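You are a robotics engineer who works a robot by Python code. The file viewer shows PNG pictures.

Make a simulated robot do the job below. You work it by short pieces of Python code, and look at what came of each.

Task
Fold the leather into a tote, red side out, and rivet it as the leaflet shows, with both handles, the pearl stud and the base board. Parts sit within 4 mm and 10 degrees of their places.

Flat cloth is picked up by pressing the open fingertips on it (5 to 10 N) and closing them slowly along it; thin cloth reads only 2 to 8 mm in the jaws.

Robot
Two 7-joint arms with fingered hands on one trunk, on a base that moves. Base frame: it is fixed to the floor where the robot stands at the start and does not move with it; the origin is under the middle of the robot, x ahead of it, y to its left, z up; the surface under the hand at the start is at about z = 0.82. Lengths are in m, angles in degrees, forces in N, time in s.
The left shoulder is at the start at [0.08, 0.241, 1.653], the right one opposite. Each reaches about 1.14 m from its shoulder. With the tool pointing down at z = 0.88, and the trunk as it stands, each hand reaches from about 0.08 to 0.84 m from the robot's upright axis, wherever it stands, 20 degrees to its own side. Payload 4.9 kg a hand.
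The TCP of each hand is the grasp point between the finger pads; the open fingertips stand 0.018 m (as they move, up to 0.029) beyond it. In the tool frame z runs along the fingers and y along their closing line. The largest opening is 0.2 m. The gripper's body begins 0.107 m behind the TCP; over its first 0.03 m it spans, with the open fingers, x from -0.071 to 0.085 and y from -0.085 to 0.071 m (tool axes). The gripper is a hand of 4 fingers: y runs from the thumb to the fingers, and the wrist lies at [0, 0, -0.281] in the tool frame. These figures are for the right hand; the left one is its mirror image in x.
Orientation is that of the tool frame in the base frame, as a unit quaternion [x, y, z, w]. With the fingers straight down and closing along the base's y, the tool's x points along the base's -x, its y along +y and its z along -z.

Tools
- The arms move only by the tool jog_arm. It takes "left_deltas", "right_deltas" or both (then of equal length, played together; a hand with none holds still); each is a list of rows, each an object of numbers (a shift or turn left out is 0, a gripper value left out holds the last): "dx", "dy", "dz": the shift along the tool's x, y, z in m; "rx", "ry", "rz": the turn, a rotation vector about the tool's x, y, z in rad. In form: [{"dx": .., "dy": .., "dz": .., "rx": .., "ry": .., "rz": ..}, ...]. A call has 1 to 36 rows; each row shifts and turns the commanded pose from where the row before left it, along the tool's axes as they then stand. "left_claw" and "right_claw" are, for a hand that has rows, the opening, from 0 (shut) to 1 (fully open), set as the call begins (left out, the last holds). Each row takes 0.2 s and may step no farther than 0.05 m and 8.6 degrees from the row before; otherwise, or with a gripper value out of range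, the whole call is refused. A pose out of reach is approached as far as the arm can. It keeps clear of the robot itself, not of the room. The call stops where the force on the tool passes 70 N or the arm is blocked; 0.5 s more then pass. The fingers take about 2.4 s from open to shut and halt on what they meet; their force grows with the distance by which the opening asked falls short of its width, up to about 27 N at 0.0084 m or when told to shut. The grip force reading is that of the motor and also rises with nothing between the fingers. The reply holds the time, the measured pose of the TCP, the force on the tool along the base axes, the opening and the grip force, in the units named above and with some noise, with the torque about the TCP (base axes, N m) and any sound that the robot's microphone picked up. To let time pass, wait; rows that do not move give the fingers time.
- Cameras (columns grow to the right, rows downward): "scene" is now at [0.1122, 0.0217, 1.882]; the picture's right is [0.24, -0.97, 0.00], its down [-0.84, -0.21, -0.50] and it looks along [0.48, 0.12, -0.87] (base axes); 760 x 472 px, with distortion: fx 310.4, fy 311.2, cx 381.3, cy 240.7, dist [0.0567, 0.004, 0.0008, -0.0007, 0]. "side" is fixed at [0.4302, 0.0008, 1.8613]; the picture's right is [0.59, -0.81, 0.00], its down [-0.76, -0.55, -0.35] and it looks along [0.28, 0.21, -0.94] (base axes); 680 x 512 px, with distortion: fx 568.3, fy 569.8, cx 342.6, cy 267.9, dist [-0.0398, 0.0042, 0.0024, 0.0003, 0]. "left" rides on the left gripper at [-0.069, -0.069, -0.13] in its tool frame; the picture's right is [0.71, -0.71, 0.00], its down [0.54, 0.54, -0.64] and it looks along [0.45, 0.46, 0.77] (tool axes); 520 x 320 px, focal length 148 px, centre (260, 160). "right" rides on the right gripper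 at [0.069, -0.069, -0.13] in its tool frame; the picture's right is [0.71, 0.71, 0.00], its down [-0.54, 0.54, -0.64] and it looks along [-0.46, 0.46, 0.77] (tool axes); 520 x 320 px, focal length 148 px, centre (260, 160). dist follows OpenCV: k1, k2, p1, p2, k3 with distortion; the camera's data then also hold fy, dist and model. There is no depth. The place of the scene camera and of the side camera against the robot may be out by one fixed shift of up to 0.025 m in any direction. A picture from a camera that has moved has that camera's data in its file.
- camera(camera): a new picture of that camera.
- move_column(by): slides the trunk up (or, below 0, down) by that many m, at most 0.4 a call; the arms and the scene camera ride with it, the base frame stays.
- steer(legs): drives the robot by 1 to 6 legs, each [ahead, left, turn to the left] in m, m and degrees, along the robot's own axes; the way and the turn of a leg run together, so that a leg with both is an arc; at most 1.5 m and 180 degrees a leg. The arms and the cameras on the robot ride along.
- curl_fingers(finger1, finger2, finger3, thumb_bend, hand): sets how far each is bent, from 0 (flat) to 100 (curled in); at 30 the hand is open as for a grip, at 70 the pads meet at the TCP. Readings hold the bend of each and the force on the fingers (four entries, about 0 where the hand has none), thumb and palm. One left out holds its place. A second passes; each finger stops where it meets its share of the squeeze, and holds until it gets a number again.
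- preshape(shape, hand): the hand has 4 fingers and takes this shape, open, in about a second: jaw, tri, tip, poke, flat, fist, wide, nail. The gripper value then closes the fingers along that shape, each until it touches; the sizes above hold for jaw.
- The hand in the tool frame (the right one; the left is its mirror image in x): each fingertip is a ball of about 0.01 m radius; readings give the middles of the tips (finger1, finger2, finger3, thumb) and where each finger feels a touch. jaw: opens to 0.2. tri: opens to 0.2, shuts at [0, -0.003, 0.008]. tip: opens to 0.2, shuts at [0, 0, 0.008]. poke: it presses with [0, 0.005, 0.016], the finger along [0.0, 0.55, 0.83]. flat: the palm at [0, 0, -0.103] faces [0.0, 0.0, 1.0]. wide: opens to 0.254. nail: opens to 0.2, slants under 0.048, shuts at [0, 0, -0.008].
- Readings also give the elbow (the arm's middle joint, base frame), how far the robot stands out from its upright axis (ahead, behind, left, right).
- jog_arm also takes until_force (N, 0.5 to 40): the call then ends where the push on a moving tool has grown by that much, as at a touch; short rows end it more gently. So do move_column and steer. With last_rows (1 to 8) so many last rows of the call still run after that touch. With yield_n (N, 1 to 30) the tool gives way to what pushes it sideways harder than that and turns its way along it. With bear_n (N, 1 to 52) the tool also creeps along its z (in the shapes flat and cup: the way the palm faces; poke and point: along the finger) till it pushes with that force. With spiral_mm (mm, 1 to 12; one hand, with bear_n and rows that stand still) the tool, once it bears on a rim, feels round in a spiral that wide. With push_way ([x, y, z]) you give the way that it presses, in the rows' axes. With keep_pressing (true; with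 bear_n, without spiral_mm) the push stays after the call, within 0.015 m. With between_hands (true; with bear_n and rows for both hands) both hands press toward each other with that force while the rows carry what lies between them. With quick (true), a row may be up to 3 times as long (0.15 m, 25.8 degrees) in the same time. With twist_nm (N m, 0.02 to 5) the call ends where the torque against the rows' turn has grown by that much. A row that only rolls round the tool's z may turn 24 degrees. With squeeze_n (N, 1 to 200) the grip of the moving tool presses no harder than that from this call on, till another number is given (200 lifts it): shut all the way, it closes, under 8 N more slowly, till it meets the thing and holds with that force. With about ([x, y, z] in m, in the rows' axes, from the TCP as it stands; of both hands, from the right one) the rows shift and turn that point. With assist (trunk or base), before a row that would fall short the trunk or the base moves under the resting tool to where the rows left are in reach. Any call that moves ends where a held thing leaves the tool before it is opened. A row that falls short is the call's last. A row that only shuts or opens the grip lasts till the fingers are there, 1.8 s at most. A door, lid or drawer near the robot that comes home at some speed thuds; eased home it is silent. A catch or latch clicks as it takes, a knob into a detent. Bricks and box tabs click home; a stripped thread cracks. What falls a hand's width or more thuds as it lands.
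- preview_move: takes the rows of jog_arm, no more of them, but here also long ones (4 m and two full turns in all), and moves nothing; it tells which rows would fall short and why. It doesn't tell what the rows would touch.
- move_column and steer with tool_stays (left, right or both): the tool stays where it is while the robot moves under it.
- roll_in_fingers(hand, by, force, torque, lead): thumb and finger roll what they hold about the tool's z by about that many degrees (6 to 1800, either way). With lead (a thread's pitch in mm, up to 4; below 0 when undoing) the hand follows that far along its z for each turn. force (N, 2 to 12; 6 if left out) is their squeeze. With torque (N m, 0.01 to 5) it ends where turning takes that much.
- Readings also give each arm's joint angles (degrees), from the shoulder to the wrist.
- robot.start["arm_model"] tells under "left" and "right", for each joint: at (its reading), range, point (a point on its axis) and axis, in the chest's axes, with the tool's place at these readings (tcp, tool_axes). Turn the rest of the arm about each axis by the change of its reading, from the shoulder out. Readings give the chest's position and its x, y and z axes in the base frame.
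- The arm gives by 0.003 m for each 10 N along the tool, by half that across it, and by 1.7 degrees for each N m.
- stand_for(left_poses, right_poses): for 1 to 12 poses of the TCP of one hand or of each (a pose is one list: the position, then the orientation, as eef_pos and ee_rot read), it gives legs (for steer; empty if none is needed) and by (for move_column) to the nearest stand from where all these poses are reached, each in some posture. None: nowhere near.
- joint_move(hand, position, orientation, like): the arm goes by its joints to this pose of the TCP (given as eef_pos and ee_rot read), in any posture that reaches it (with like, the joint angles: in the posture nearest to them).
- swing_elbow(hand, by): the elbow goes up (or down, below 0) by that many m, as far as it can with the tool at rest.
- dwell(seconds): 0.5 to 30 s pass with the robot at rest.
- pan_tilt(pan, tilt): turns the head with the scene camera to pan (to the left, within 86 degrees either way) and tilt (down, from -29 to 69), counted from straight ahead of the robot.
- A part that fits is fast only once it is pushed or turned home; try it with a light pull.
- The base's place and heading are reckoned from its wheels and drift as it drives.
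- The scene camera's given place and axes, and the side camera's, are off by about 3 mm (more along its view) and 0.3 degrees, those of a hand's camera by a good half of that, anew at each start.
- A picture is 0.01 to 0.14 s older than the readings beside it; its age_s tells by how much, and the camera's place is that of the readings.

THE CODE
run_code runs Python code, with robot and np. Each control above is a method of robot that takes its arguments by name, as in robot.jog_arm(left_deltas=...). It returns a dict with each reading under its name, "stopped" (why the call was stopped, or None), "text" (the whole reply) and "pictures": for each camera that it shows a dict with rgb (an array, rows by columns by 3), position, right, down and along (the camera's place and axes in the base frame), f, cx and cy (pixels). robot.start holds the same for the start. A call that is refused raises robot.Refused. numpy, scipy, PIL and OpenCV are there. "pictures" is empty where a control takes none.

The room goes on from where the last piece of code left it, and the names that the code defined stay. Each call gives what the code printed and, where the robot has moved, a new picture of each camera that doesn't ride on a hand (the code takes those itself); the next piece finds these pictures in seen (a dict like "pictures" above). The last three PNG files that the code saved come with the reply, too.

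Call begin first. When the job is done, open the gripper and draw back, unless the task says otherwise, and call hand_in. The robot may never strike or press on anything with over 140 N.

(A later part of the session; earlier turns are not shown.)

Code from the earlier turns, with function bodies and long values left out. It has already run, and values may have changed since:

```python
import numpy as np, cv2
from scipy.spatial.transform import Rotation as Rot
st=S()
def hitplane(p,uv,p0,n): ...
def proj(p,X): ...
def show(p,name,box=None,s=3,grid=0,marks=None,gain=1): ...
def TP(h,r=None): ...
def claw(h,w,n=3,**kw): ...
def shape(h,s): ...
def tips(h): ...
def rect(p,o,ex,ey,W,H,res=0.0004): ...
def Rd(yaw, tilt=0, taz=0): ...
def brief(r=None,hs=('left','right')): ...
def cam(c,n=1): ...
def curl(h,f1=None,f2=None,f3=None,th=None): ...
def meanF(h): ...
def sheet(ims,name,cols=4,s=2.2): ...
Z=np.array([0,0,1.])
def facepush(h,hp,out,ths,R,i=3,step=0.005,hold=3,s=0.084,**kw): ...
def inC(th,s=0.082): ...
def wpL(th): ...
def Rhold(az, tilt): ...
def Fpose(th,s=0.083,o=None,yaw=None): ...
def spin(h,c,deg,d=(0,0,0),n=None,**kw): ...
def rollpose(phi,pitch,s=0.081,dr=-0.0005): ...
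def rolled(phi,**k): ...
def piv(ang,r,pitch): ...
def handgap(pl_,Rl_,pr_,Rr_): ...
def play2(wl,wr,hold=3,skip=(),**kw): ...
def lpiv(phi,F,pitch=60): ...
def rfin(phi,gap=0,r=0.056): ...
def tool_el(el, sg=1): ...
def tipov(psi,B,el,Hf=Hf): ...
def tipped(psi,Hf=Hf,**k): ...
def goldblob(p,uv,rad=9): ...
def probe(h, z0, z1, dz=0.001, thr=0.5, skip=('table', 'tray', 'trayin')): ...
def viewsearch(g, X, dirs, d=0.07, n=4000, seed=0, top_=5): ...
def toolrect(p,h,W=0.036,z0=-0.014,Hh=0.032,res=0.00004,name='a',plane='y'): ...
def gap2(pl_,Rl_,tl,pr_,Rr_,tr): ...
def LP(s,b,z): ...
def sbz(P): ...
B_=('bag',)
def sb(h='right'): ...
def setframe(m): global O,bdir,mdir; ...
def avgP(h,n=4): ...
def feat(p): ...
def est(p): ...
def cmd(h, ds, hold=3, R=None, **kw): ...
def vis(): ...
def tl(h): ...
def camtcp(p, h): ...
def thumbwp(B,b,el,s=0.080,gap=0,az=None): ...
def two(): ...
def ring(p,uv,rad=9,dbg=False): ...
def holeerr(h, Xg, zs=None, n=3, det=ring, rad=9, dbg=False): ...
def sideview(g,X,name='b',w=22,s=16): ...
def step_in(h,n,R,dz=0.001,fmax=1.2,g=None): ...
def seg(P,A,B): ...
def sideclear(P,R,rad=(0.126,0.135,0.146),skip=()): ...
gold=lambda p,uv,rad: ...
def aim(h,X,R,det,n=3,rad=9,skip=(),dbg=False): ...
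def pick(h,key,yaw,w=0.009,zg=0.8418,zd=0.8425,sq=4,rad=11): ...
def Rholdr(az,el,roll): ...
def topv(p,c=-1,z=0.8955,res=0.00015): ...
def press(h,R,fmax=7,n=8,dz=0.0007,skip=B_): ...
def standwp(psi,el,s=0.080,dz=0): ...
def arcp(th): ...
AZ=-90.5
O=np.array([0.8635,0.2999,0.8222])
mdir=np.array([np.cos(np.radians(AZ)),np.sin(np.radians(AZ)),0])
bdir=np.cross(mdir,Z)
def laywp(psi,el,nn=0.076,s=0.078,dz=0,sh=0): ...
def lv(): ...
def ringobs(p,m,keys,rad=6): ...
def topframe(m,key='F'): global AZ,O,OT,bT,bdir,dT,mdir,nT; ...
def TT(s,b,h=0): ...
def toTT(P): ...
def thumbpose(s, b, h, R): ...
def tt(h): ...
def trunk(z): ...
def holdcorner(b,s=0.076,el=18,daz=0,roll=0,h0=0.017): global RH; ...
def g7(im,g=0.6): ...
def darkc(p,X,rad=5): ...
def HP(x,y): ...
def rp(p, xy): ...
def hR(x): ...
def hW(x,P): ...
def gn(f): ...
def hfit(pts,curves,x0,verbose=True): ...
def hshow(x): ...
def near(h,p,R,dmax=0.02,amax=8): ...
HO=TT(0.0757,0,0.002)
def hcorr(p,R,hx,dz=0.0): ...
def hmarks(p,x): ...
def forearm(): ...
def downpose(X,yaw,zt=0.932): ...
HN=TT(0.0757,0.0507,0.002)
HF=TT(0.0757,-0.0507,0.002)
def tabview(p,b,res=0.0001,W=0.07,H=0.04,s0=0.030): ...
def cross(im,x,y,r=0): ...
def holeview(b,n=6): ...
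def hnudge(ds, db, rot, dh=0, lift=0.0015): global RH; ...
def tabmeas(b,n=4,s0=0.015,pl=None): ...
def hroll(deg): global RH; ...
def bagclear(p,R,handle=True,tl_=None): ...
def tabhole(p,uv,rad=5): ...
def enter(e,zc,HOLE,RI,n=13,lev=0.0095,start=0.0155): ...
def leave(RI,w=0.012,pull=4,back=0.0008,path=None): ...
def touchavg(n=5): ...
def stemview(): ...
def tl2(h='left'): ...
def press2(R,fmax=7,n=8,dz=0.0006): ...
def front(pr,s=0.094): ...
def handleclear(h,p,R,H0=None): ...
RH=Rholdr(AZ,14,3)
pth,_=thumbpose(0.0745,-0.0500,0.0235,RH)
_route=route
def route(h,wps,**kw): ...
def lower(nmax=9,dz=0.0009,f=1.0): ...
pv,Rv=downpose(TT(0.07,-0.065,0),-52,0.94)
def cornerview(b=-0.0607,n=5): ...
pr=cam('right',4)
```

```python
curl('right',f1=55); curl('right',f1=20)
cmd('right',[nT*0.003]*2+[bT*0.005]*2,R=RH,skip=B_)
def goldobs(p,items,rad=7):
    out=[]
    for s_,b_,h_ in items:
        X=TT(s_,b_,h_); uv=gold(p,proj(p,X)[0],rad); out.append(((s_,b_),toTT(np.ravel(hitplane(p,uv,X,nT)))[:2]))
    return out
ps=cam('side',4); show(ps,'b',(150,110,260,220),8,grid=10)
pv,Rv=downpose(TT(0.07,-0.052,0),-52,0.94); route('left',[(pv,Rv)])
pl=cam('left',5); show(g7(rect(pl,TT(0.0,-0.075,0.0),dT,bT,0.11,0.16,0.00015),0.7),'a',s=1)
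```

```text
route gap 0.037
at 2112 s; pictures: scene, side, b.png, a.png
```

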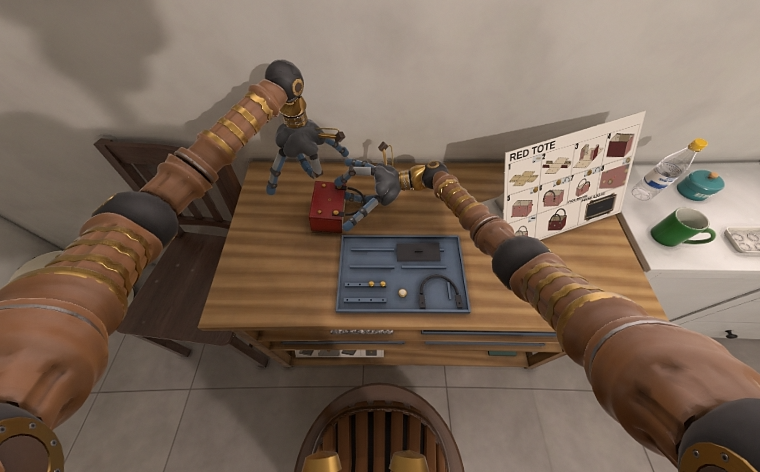

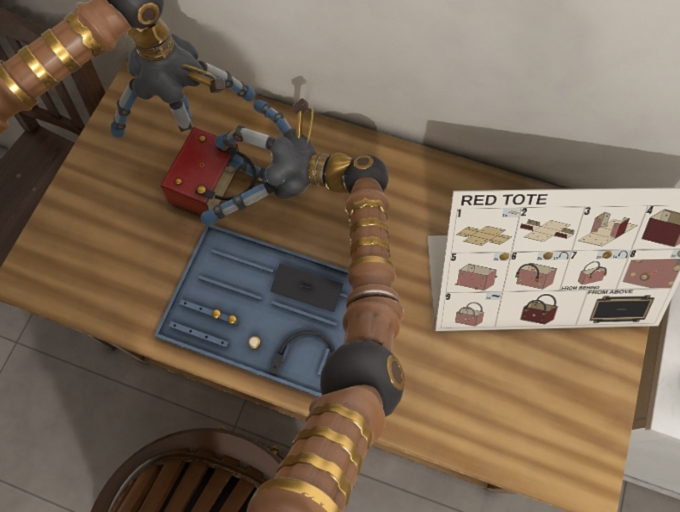

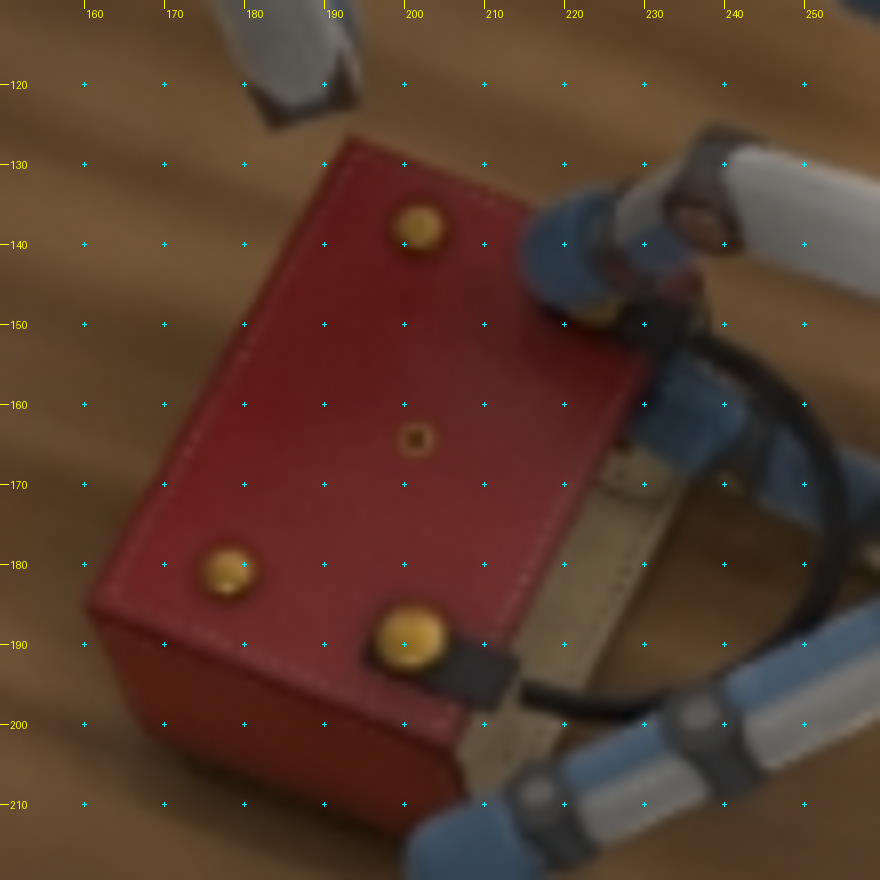

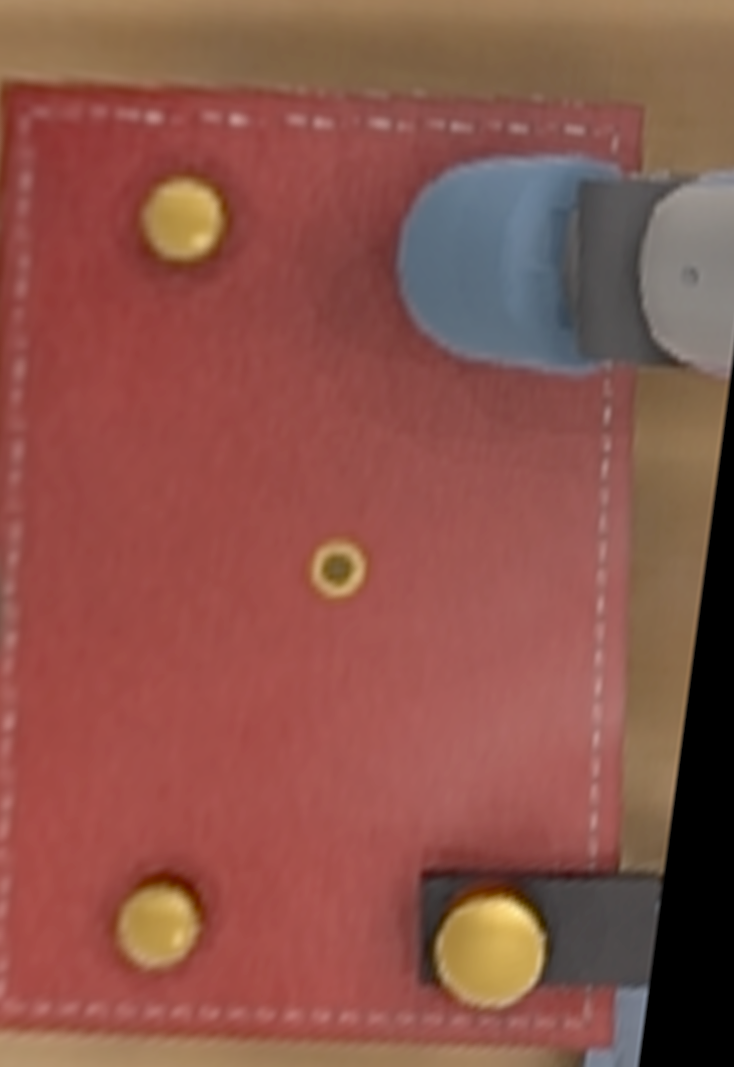

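```python
def reframe(sC,bC,rot,s_nom=0.052):
    global OT,dT,bT,nT,mdir,bdir,AZ,O,HO,HN,HF
    C=TT(sC,bC,0); sg=np.sign(np.cross(dT,bT)[2]); Q=Rot.from_euler('z',sg*rot,degrees=True)
    dT=Q.apply(dT); bT=Q.apply(bT); nT=Q.apply(nT); OT=C-dT*s_nom
    mdir=dT*[1,1,0]; mdir/=np.linalg.norm(mdir); bdir=bT*[1,1,0]; bdir/=np.linalg.norm(bdir); O=np.r_[OT[:2],0.8222]; AZ=np.degrees(np.arctan2(mdir[1],mdir[0]))
    HO=TT(0.0757,0,0.002); HN=TT(0.0757,0.0507,0.002); HF=TT(0.0757,-0.0507,0.002); print(OT,AZ)
reframe(0.0507,0.0102,2.0)
print([toTT(t) for t in tips('right')])
th=toTT(tips('right')[3]); d=dT*(0.0750-th[0])+bT*(-0.0507-th[1]); assert np.linalg.norm(d)<0.008
cmd('right',[d],R=RH,skip=B_); lower(12,f=1.5)
for bb in (70,71.5,72.3,73,73.7,74.4,75.1):
    curl('right',f2=bb); ff=st.r['right_finger forces']; print(bb,ff,toTT(tips('right')[1]),toTT(tips('right')[3]))
    if ff[1]>1.0: break
pr=cam('right',4); show(pr,'b',(210,90,320,190),8,gain=1.6)
```

```text
[0.8546 0.3736 0.9025] -91.30705138220515
[array([ 0.0934, -0.1743, -0.0131]), array([ 0.0921, -0.0495, -0.024 ]), array([0.1092, 0.0962, 0.0055]), array([ 0.0751, -0.0498,  0.0237])]
[ 0.0742 -0.0505  0.0238] [0.0, 0.0, 0.0, 0.0, 0.1, 0.1] [-0.3  0.  -0.2]
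[ 0.0747 -0.0505  0.0223] [0.0, 0.0, 0.1, 0.0, 0.1, 0.0] [-0.  -0.1 -0. ]
[ 0.0745 -0.0512  0.021 ] [0.1, 0.0, 0.0, 0.0, 0.0, 0.0] [ 0.1  0.3 -0.2]
[ 0.0741 -0.0504  0.0206] [0.0, 0.0, 0.0, 0.0, 0.0, 0.0] [ 0.1 -0.3 -0.1]
[ 0.0759 -0.0508  0.0181] [0.0, 0.0, 0.1, 0.1, 0.4, 0.0] [ 0.  -0.1  0.3]
[ 0.0751 -0.0508  0.0177] [0.0, 0.0, 0.0, 0.1, 2.1, 0.1] [ 0.1 -0.6  1.2]
70 [0.0, 0.0, 0.1, 0.0, 1.3, 0.1] [ 0.0894 -0.05   -0.0221] [ 0.0748 -0.0512  0.018 ]
71.5 [0.1, 0.1, 0.0, 0.0, 0.5, 0.1] [ 0.0895 -0.0492 -0.0207] [ 0.0764 -0.0513  0.0185]
72.3 [0.0, 0.0, 0.1, 0.0, 0.0, 0.0] [ 0.0906 -0.0491 -0.0183] [ 0.0738 -0.0516  0.0201]
73 [0.0, 0.0, 0.0, 0.0, 2.3, 0.0] [ 0.0922 -0.0495 -0.0131] [ 0.0769 -0.0512  0.0182]
73.7 [0.1, 0.0, 0.0, 0.0, 0.8, 0.0] [ 0.0909 -0.0486 -0.0134] [ 0.0745 -0.05    0.0183]
74.4 [0.1, 1.7, 0.0, 0.1, 1.3, 0.0] [ 0.0932 -0.0488 -0.0101] [ 0.0747 -0.0503  0.02  ]
at 2128 s; pictures: scene, side, b.png
```

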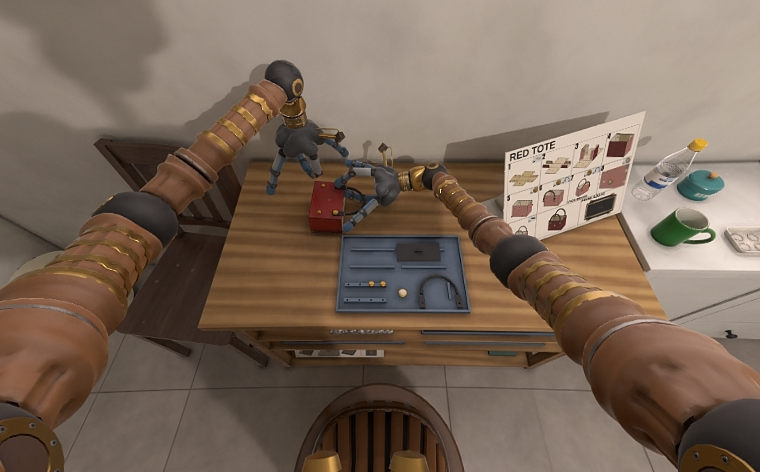

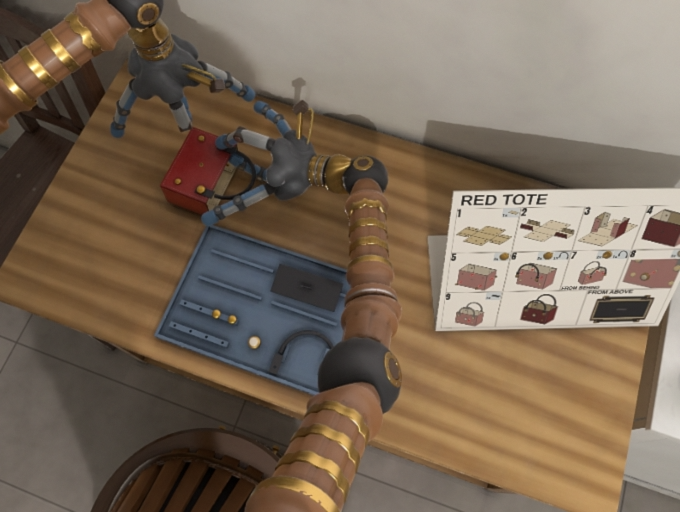

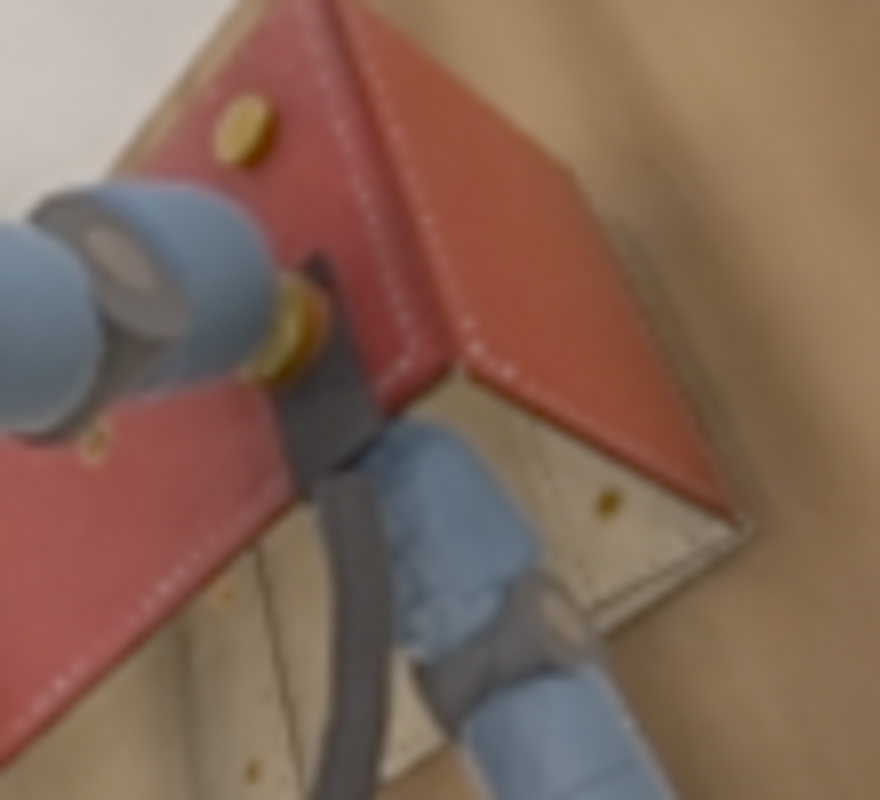

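```python
cmd('right',[-nT*0.0015],R=RH,hold=4,skip=B_); print(st.r['right_finger forces'],[toTT(t) for t in tips('right')[[1,3]]])
X=TT(0.0278,-0.0507,0.0063); pr_,Rr_=TP('right')
print([(y,round(handgap(X+Z*0.002,Rd(y,3,90),pr_,Rr_),3),[float(v) for v in bagclear(X+Z*0.002,Rd(y,3,90))]) for y in (-110,-116,-122,-128,-134,-140)],tt('left'))
```

```text
[0.1, 0.0, 0.0, 0.0, 0.0, 0.0] [array([ 0.0931, -0.0504, -0.0151]), array([ 0.0735, -0.0509,  0.0176])]
[(-110, 0.01, [0.001, 0.083]), (-116, 0.019, [0.005, 0.082]), (-122, 0.018, [0.007, 0.081]), (-128, 0.014, [0.006, 0.081]), (-134, 0.014, [0.003, 0.082]), (-140, 0.011, [-0.002, 0.083])] [[-0.1261 -0.0009  0.0007]
 [-0.0003  0.0079 -0.008 ]
 [ 0.1268  0.0005  0.0012]
 [-0.0005 -0.0083 -0.0082]]
at 2130 s; pictures: scene, side
```

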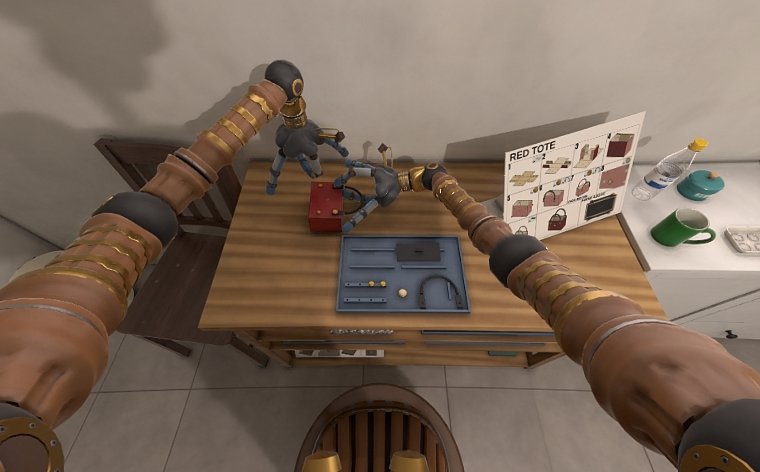

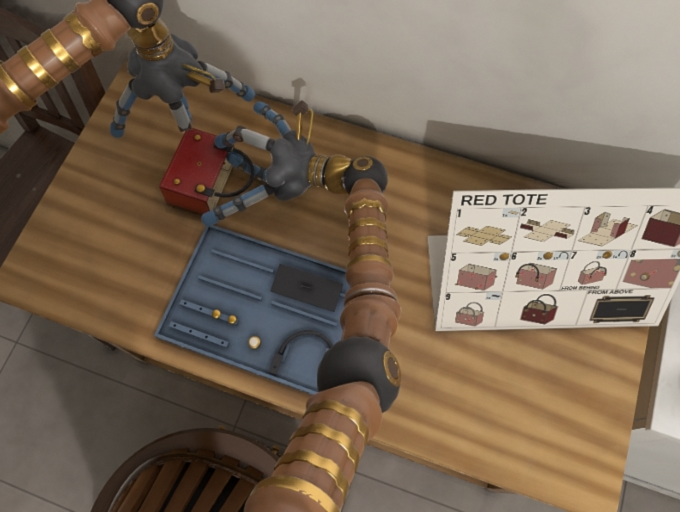

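```python
curl('right',f2=68); cmd('right',[nT*0.003]*2,R=RH,skip=B_)
route('right',[thumbpose(0.12,-0.05,0.0245,RH),thumbpose(0.165,-0.05,0.028,RH),((0.88,0.19,0.93),Rhold(AZ,30))],step=0.012)
shape('right','tip'); claw('right',0.022,n=4,skip=B_)
def topfit(show_=True,guess=None):
    # left camera, from above: ring of the centre hole and the two stitch lines along the mouth and base
    pl=cam('left',5); im=rect(pl,TT(-0.015,-0.085,0.0),dT,bT,0.13,0.17,0.00016)
    if show_: show(g7(im,0.7),'a',s=1)
    return pl,im
pv,Rv=downpose(TT(0.075,-0.01,0),-50,0.945); route('left',[(pv,Rv)]); pl,im=topfit(); brief()
```

```text
route gap 0.045
route gap 0.082
t=2141.1 stopped=None
 left p=[0.8718 0.3782 0.9427] z=[ 0.003 -0.007 -1.   ] y=[ 0.768  0.641 -0.002] F=[-0.2 -0.4 -0.1] w=0.0001 gf=4.1 ff=[0.0, 0.0, 0.1, 0.0, 0.0, 0.0] J=[  38   53  -71   86   51 -102   77]
 right p=[0.8797 0.1895 0.9314] z=[ 0.022  0.867 -0.497] y=[-0.009 -0.497 -0.868] F=[-0.5 -0.3 -0.1] w=0.0217 gf=0.0 ff=[0.0, 0.0, 0.1, 0.0, 0.0, 0.0] J=[ 34  40 -63  73  91 -68 106]
at 2141 s; pictures: scene, side, a.png
```

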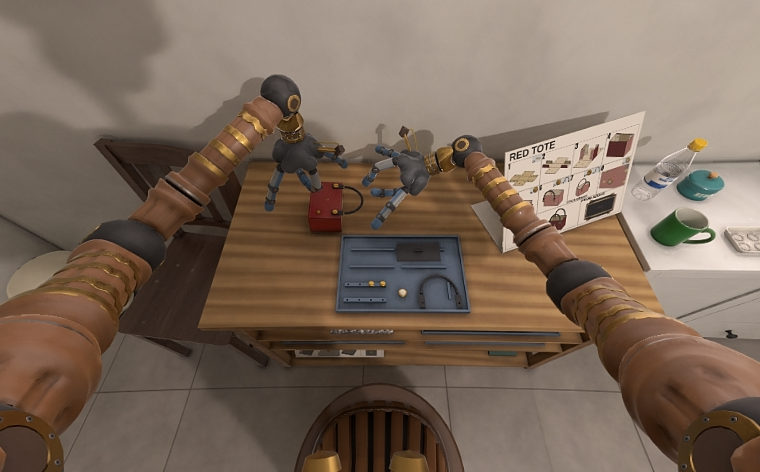

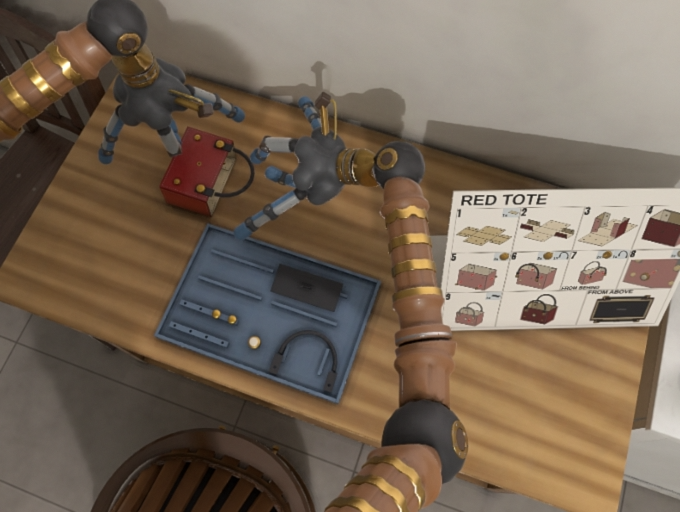

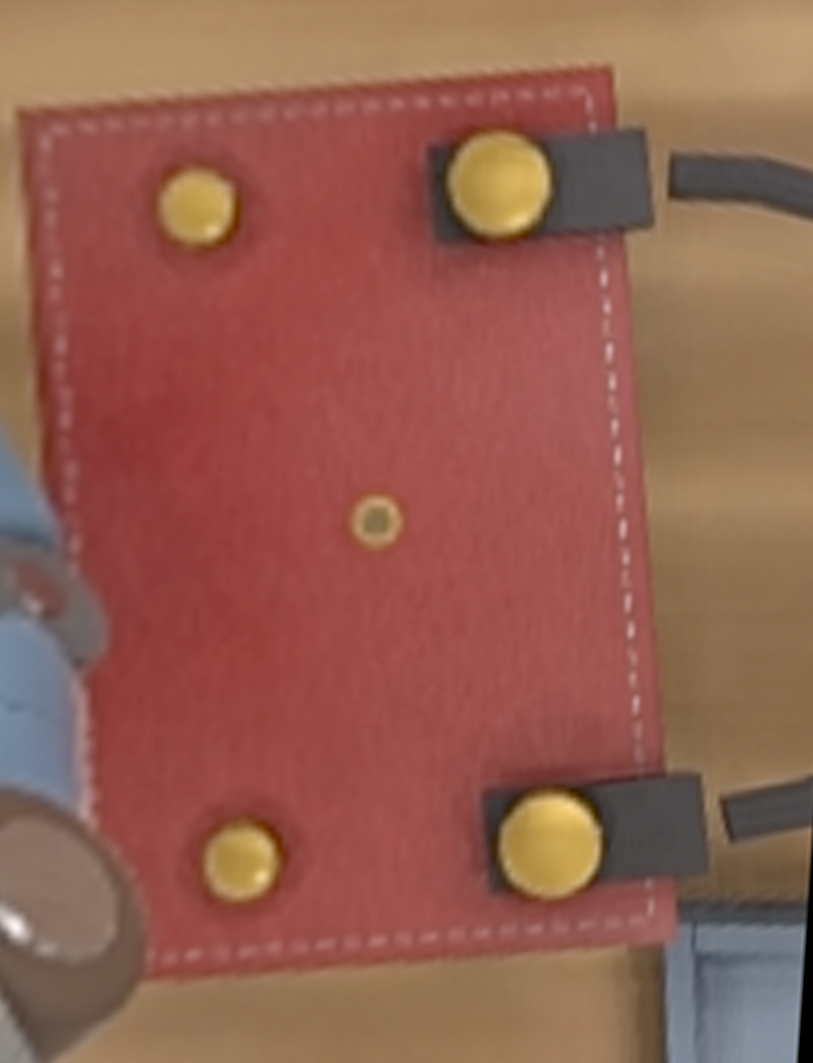

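```python
reframe(0.0453,-0.0016,-4.4)
RI=Rd(-92+(AZ+90),4,90); xax=RI.apply([1,0,0])
X=TT(0.0278,-0.0507,0.0055); pr_,Rr_=TP('right'); print(handgap(X+Z*0.002,RI,pr_,Rr_),bagclear(X+Z*0.002,RI))
for y in (-80,-86,-95,-100,-110,-122): print(y,round(handgap(X+Z*0.002,Rd(y,4,90),pr_,Rr_),3),[float(v) for v in bagclear(X+Z*0.002,Rd(y,4,90))],[float(v) for v in bagclear(X-Z*0.002,Rd(y,4,90))])
```

```text
[0.8524 0.3802 0.9032] -86.90705138220515
0.02082687529605768 [np.float64(0.003), np.float64(0.088)]
-80 0.035 [0.017, 0.087] [0.016, 0.086]
-86 0.025 [0.007, 0.088] [0.006, 0.087]
-95 0.015 [-0.004, 0.086] [-0.006, 0.086]
-100 0.013 [-0.005, 0.085] [-0.009, 0.084]
-110 0.02 [0.002, 0.082] [0.0, 0.082]
-122 0.04 [0.006, 0.081] [0.004, 0.081]
at 2141 s; pictures: none, as the robot has not moved
```

```python
def regrip(X,RI,w,rad,surf):
    xax=RI.apply([1,0,0]); claw('left',w,n=4,squeeze_n=200,skip=B_)
    route('left',[(X+xax*0.03+Z*0.035,RI),(X+xax*0.018+Z*0.015,RI)],step=0.015)
    e,zc=aim('left',X,RI,gold,n=3,rad=rad,skip=B_,dbg=True); assert np.linalg.norm(e+xax[:2]*0.018)<0.005
    cmd('left',[np.r_[e/2,0]]*2+[(0,0,(surf+0.0048-zc)/3)]*3,R=RI,skip=B_); tl2()
    claw('left',0,n=8,squeeze_n=4,skip=B_+('other',)); tl('left')
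RI=Rd(-78,4,90)
regrip(X,RI,0.009,10,TT(0.0278,-0.0507,0.0005)[2])
ok=press2(RI,fmax=5,n=6); print('snap',ok)
```

```text
route gap 0.035
aim [[3.8, -18.3], [5.6, -15.7], [4.9, -16.7]] [0.9047 0.3544 0.9058] 0.9235
z 0.9057 [0.9049 0.3544] F [ 0.1 -0.2 -0.3] [0.0, 0.0, 0.1, 0.0, 0.1, 0.0] w 0.0077
z 0.9058 [0.9051 0.3544] F [-0.1  0.2  0.4] ff 4.9 5.0 w 0.0012 touch [-0.0039, 0.0059, 0.0022] [-0.0005, -0.0046, 0.0018]
z 0.9058 [0.9051 0.3544] F [-0.1  0.3  0.6] [0.1, 4.9, 0.1, 0.0, 5.0, 0.1] w 0.0012
z 0.9057 [0.9051 0.3544] F [-0.4 -0.3  2.4] [0.1, 5.5, 0.0, 0.0, 5.8, 0.0] w 0.0013
  >>heard: snap
z 0.9042 [0.9049 0.3554] F [-1.1  1.4  4.8] [0.0, 6.3, 0.0, 0.1, 6.9, 0.0] w 0.0015
snap True
at 2155 s; pictures: scene, side, a.png
```

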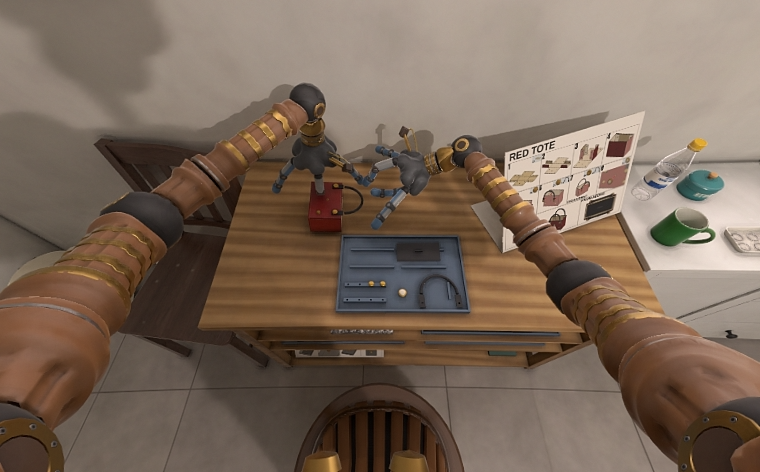

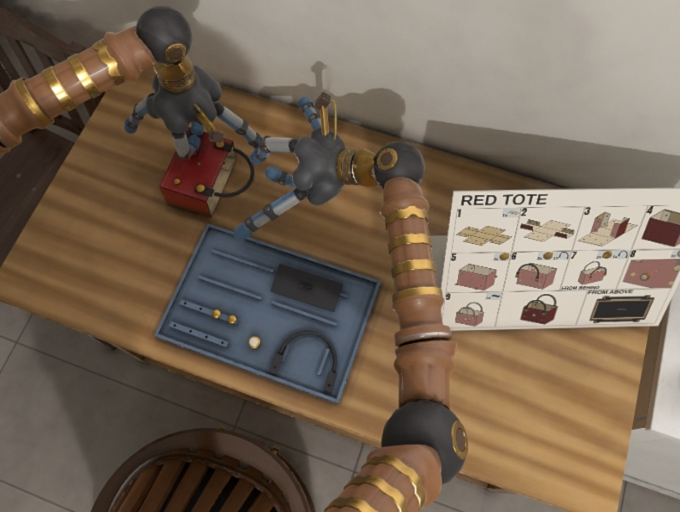

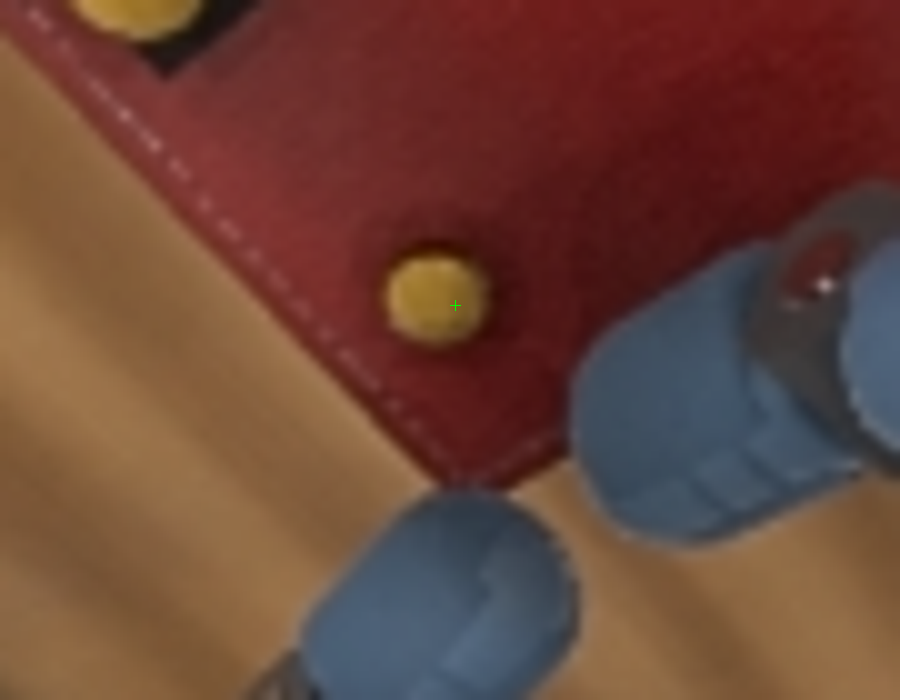

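```python
for i in range(3): cmd('left',[(0,0,0.0008)],R=RI,hold=3,skip=B_)
tl2(); claw('left',0.011,n=4,skip=B_+('other',))
cmd('left',[(0,0,0.004),(0,0.002,0.006),(0,0.006,0.008),(0,0.015,0.012)],R=RI,skip=B_)
route('right',[((0.90,0.13,0.99),Rhold(AZ+5,55))])
X=TT(0.0757,-0.0507,0.008); pr_,Rr_=TP('right'); RI=Rd(-78,4,90); print(handgap(X,RI,pr_,Rr_),bagclear(X-Z*0.002,RI))
def regrip(X,RI,w,rad,ztcp):
    xax=RI.apply([1,0,0]); claw('left',w,n=4,squeeze_n=200,skip=B_)
    route('left',[(X+xax*0.03+Z*0.035,RI),(X+xax*0.02+Z*0.015,RI)],step=0.015)
    e,zc=aim('left',X,RI,ring,n=3,rad=rad,skip=B_,dbg=True); assert np.linalg.norm(e+xax[:2]*0.02)<0.005
    cmd('left',[np.r_[e/2,0]]*2+[(0,0,(ztcp-zc)/3)]*3,R=RI,skip=B_); tl2()
    claw('left',0,n=8,squeeze_n=4,skip=B_+('other',)); tl('left')
regrip(X,RI,0.0125,12,TT(0.0757,-0.0507,0.0075)[2])
ok=press2(RI,fmax=5,n=6); print('snap',ok)
```

```text
z 0.9047 [0.9042 0.3553] F [-0.1 -0.2 -0.4] [0.0, 5.2, 0.1, 0.0, 5.4, 0.0] w 0.0012
route gap 0.045
0.030918196192306246 [np.float64(0.071), np.float64(0.055)]
route gap 0.046
aim [[4.4, -20.3], [3.6, -21.2], [3.5, -20.8]] [0.907  0.304  0.9034] 0.9195
z 0.9031 [0.9071 0.3039] F [0.1 0.3 0.3] [0.1, 0.0, 0.1, 0.0, 0.0, 0.0] w 0.012
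z 0.9035 [0.9071 0.304 ] F [-0.  -0.2  0.9] ff 4.9 5.0 w 0.0061 touch [-0.0001, 0.0075, 0.0018] [0.0019, -0.0071, 0.0025]
z 0.9034 [0.9071 0.3039] F [-0.9  0.6  2.2] [0.0, 5.2, 0.0, 0.1, 5.8, 0.0] w 0.0061
z 0.9034 [0.9071 0.3039] F [-0.5  0.4  2.6] [0.0, 5.3, 0.0, 0.1, 5.7, 0.1] w 0.0061
z 0.9033 [0.9071 0.3039] F [1.4 0.6 4.4] [0.0, 7.0, 0.0, 0.1, 5.6, 0.0] w 0.0061
z 0.9033 [0.9069 0.3038] F [1.3 0.6 4. ] [0.1, 7.0, 0.0, 0.0, 5.5, 0.0] w 0.0061
z 0.9031 [0.9069 0.3038] F [1.4 0.5 6.4] [0.1, 7.8, 0.1, 0.1, 6.3, 0.0] w 0.006
snap False
at 2178 s; pictures: scene, side, a.png
```

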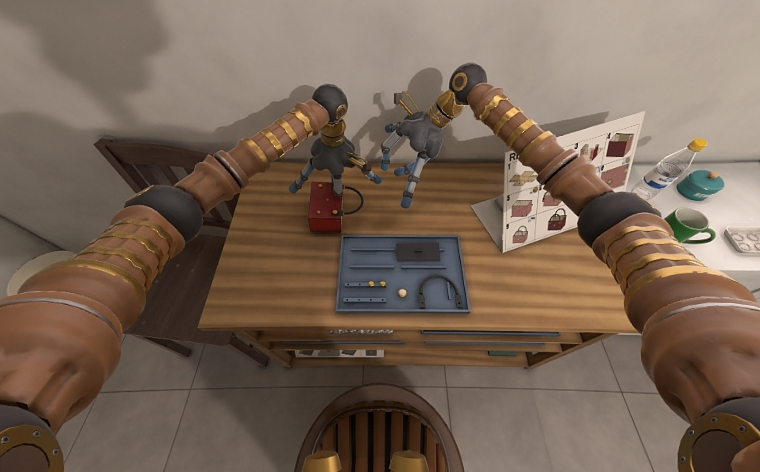

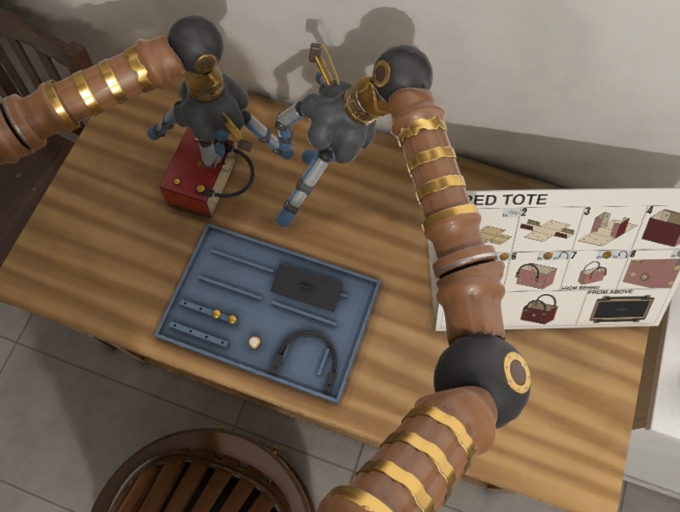

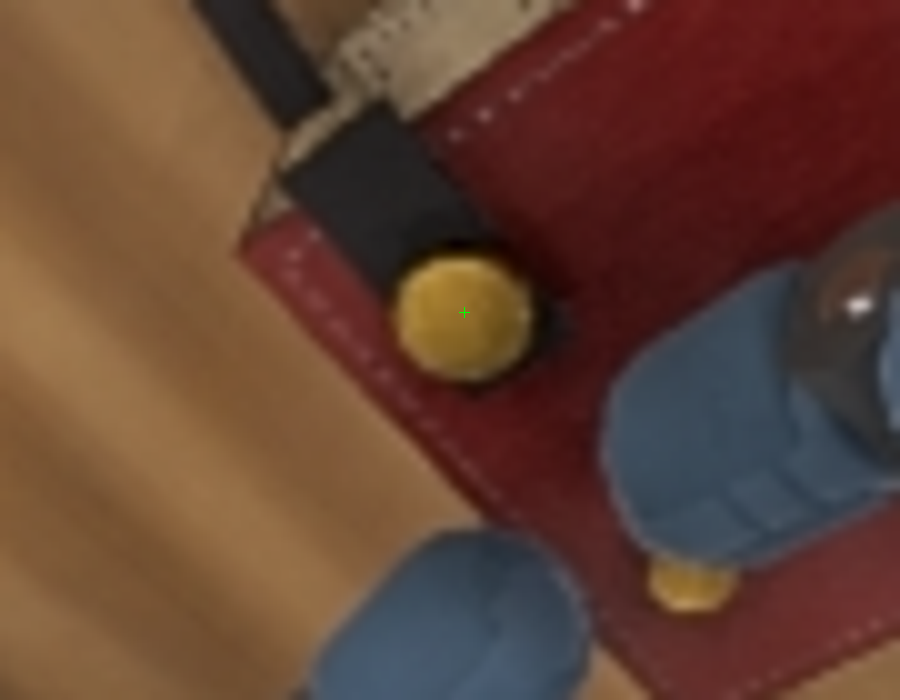

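```python
ims=[]
def lv(): return g7(cam('left',3)['rgb'][105:195,215:315],0.7)
cmd('left',[(0,0,0.001)]*2,R=RI,hold=3,skip=B_); tl2(); ims.append(lv())
cmd('left',[(0,0,0.001)]*3,R=RI,hold=4,skip=B_); tl2(); ims.append(lv())
cmd('left',[(0,0,0.001)]*3,R=RI,hold=6,skip=B_); tl2(); ims.append(lv())
cmd('left',[(0,0,-0.001)]*6,R=RI,hold=4,skip=B_); tl2(); ims.append(lv())
sheet(ims,'a',cols=4,s=4)
```

```text
z 0.9033 [0.9067 0.3041] F [ 1.6 -0.9  2.4] [0.0, 6.6, 0.0, 0.1, 5.1, 0.1] w 0.0061
z 0.9059 [0.9069 0.3046] F [-0.2 -0.1 -0.4] [0.1, 4.9, 0.1, 0.0, 5.2, 0.0] w 0.0049
z 0.9079 [0.909  0.3046] F [-0.3  0.  -0.5] [0.0, 4.7, 0.0, 0.0, 4.8, 0.0] w 0.0049
z 0.9047 [0.9073 0.3038] F [1.8 0.  4.4] [0.0, 7.5, 0.1, 0.0, 6.0, 0.0] w 0.0051
at 2185 s; pictures: scene, side, a.png
```

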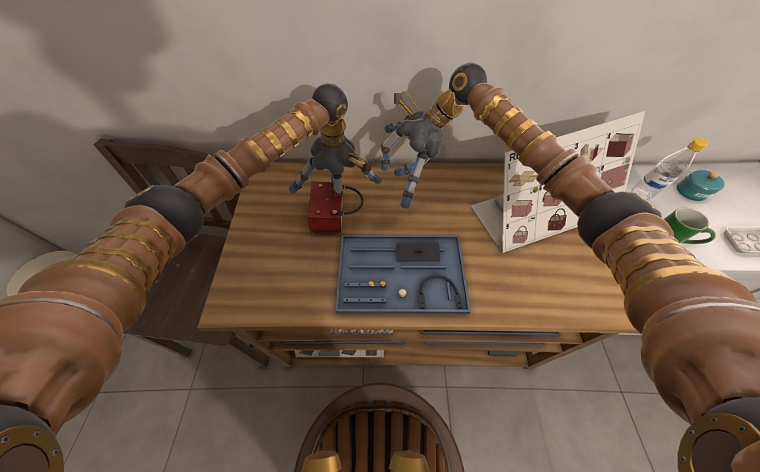

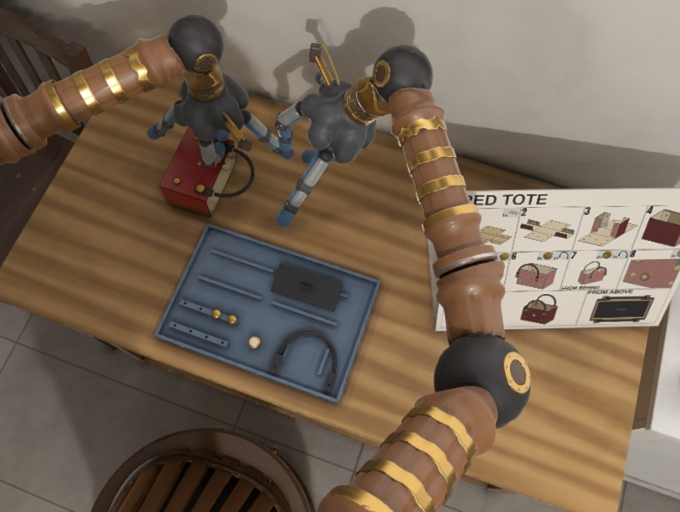

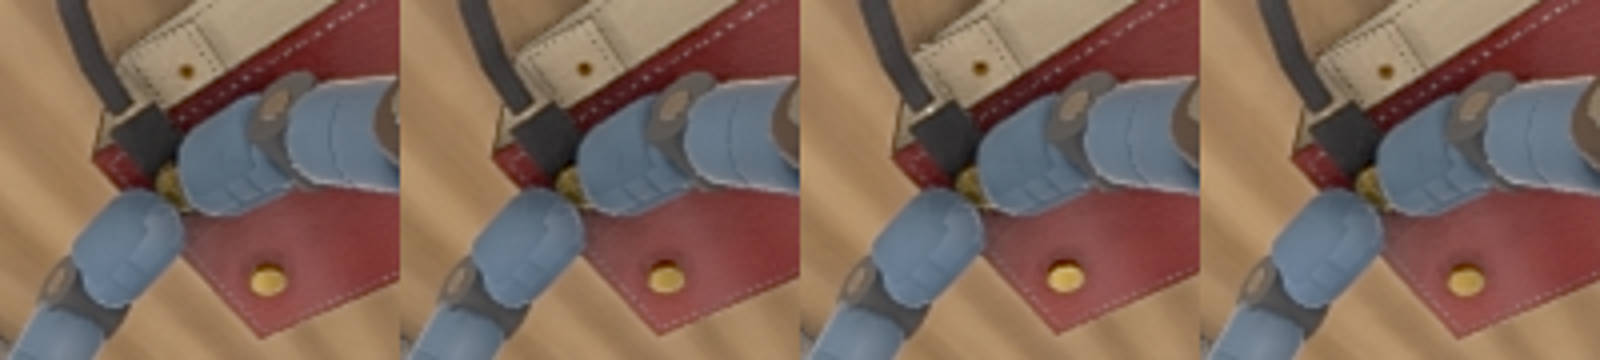

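```python
cmd('left',[(0,0,0.001)],R=RI,hold=3,skip=B_); claw('left',0.0135,n=4,skip=B_+('other',))
cmd('left',[(0,0,0.004),(0,0.002,0.006),(0,0.006,0.008),(0,0.015,0.012)],R=RI,skip=B_)
pv,Rv=downpose(TT(0.075,-0.01,0),-50,0.945); route('left',[(pv,Rv)]); pl,im=topfit()
uv=ring(pl,proj(pl,TT(0.052,0,0))[0],9); print(toTT(np.ravel(hitplane(pl,uv,OT,nT))))
route('left',[((0.75,0.50,0.97),Rd(-60,10,0)),((0.63,0.56,1.0),Rd(-60,15,0))]); brief()
```

```text
route gap 0.054
[ 0.0516 -0.0002 -0.    ]
route gap 0.121
t=2194.1 stopped=None
 left p=[0.6296 0.5613 1.0002] z=[ 0.257  0.001 -0.966] y=[0.84  0.494 0.223] F=[ 0.  -0.3  0.2] w=0.0136 gf=0.1 ff=[0.0, 0.1, 0.0, 0.0, 0.1, 0.0] J=[ 95  53 -98 136  49 -98  64]
 right p=[0.9006 0.1314 0.9891] z=[-0.083  0.565 -0.821] y=[ 0.113 -0.813 -0.571] F=[-0.1  0.2  0.6] w=0.0217 gf=0.0 ff=[0.0, 0.1, 0.0, 0.1, 0.0, 0.1] J=[ 31  58 -70  74  84 -82 117]
at 2194 s; pictures: scene, side, a.png
```

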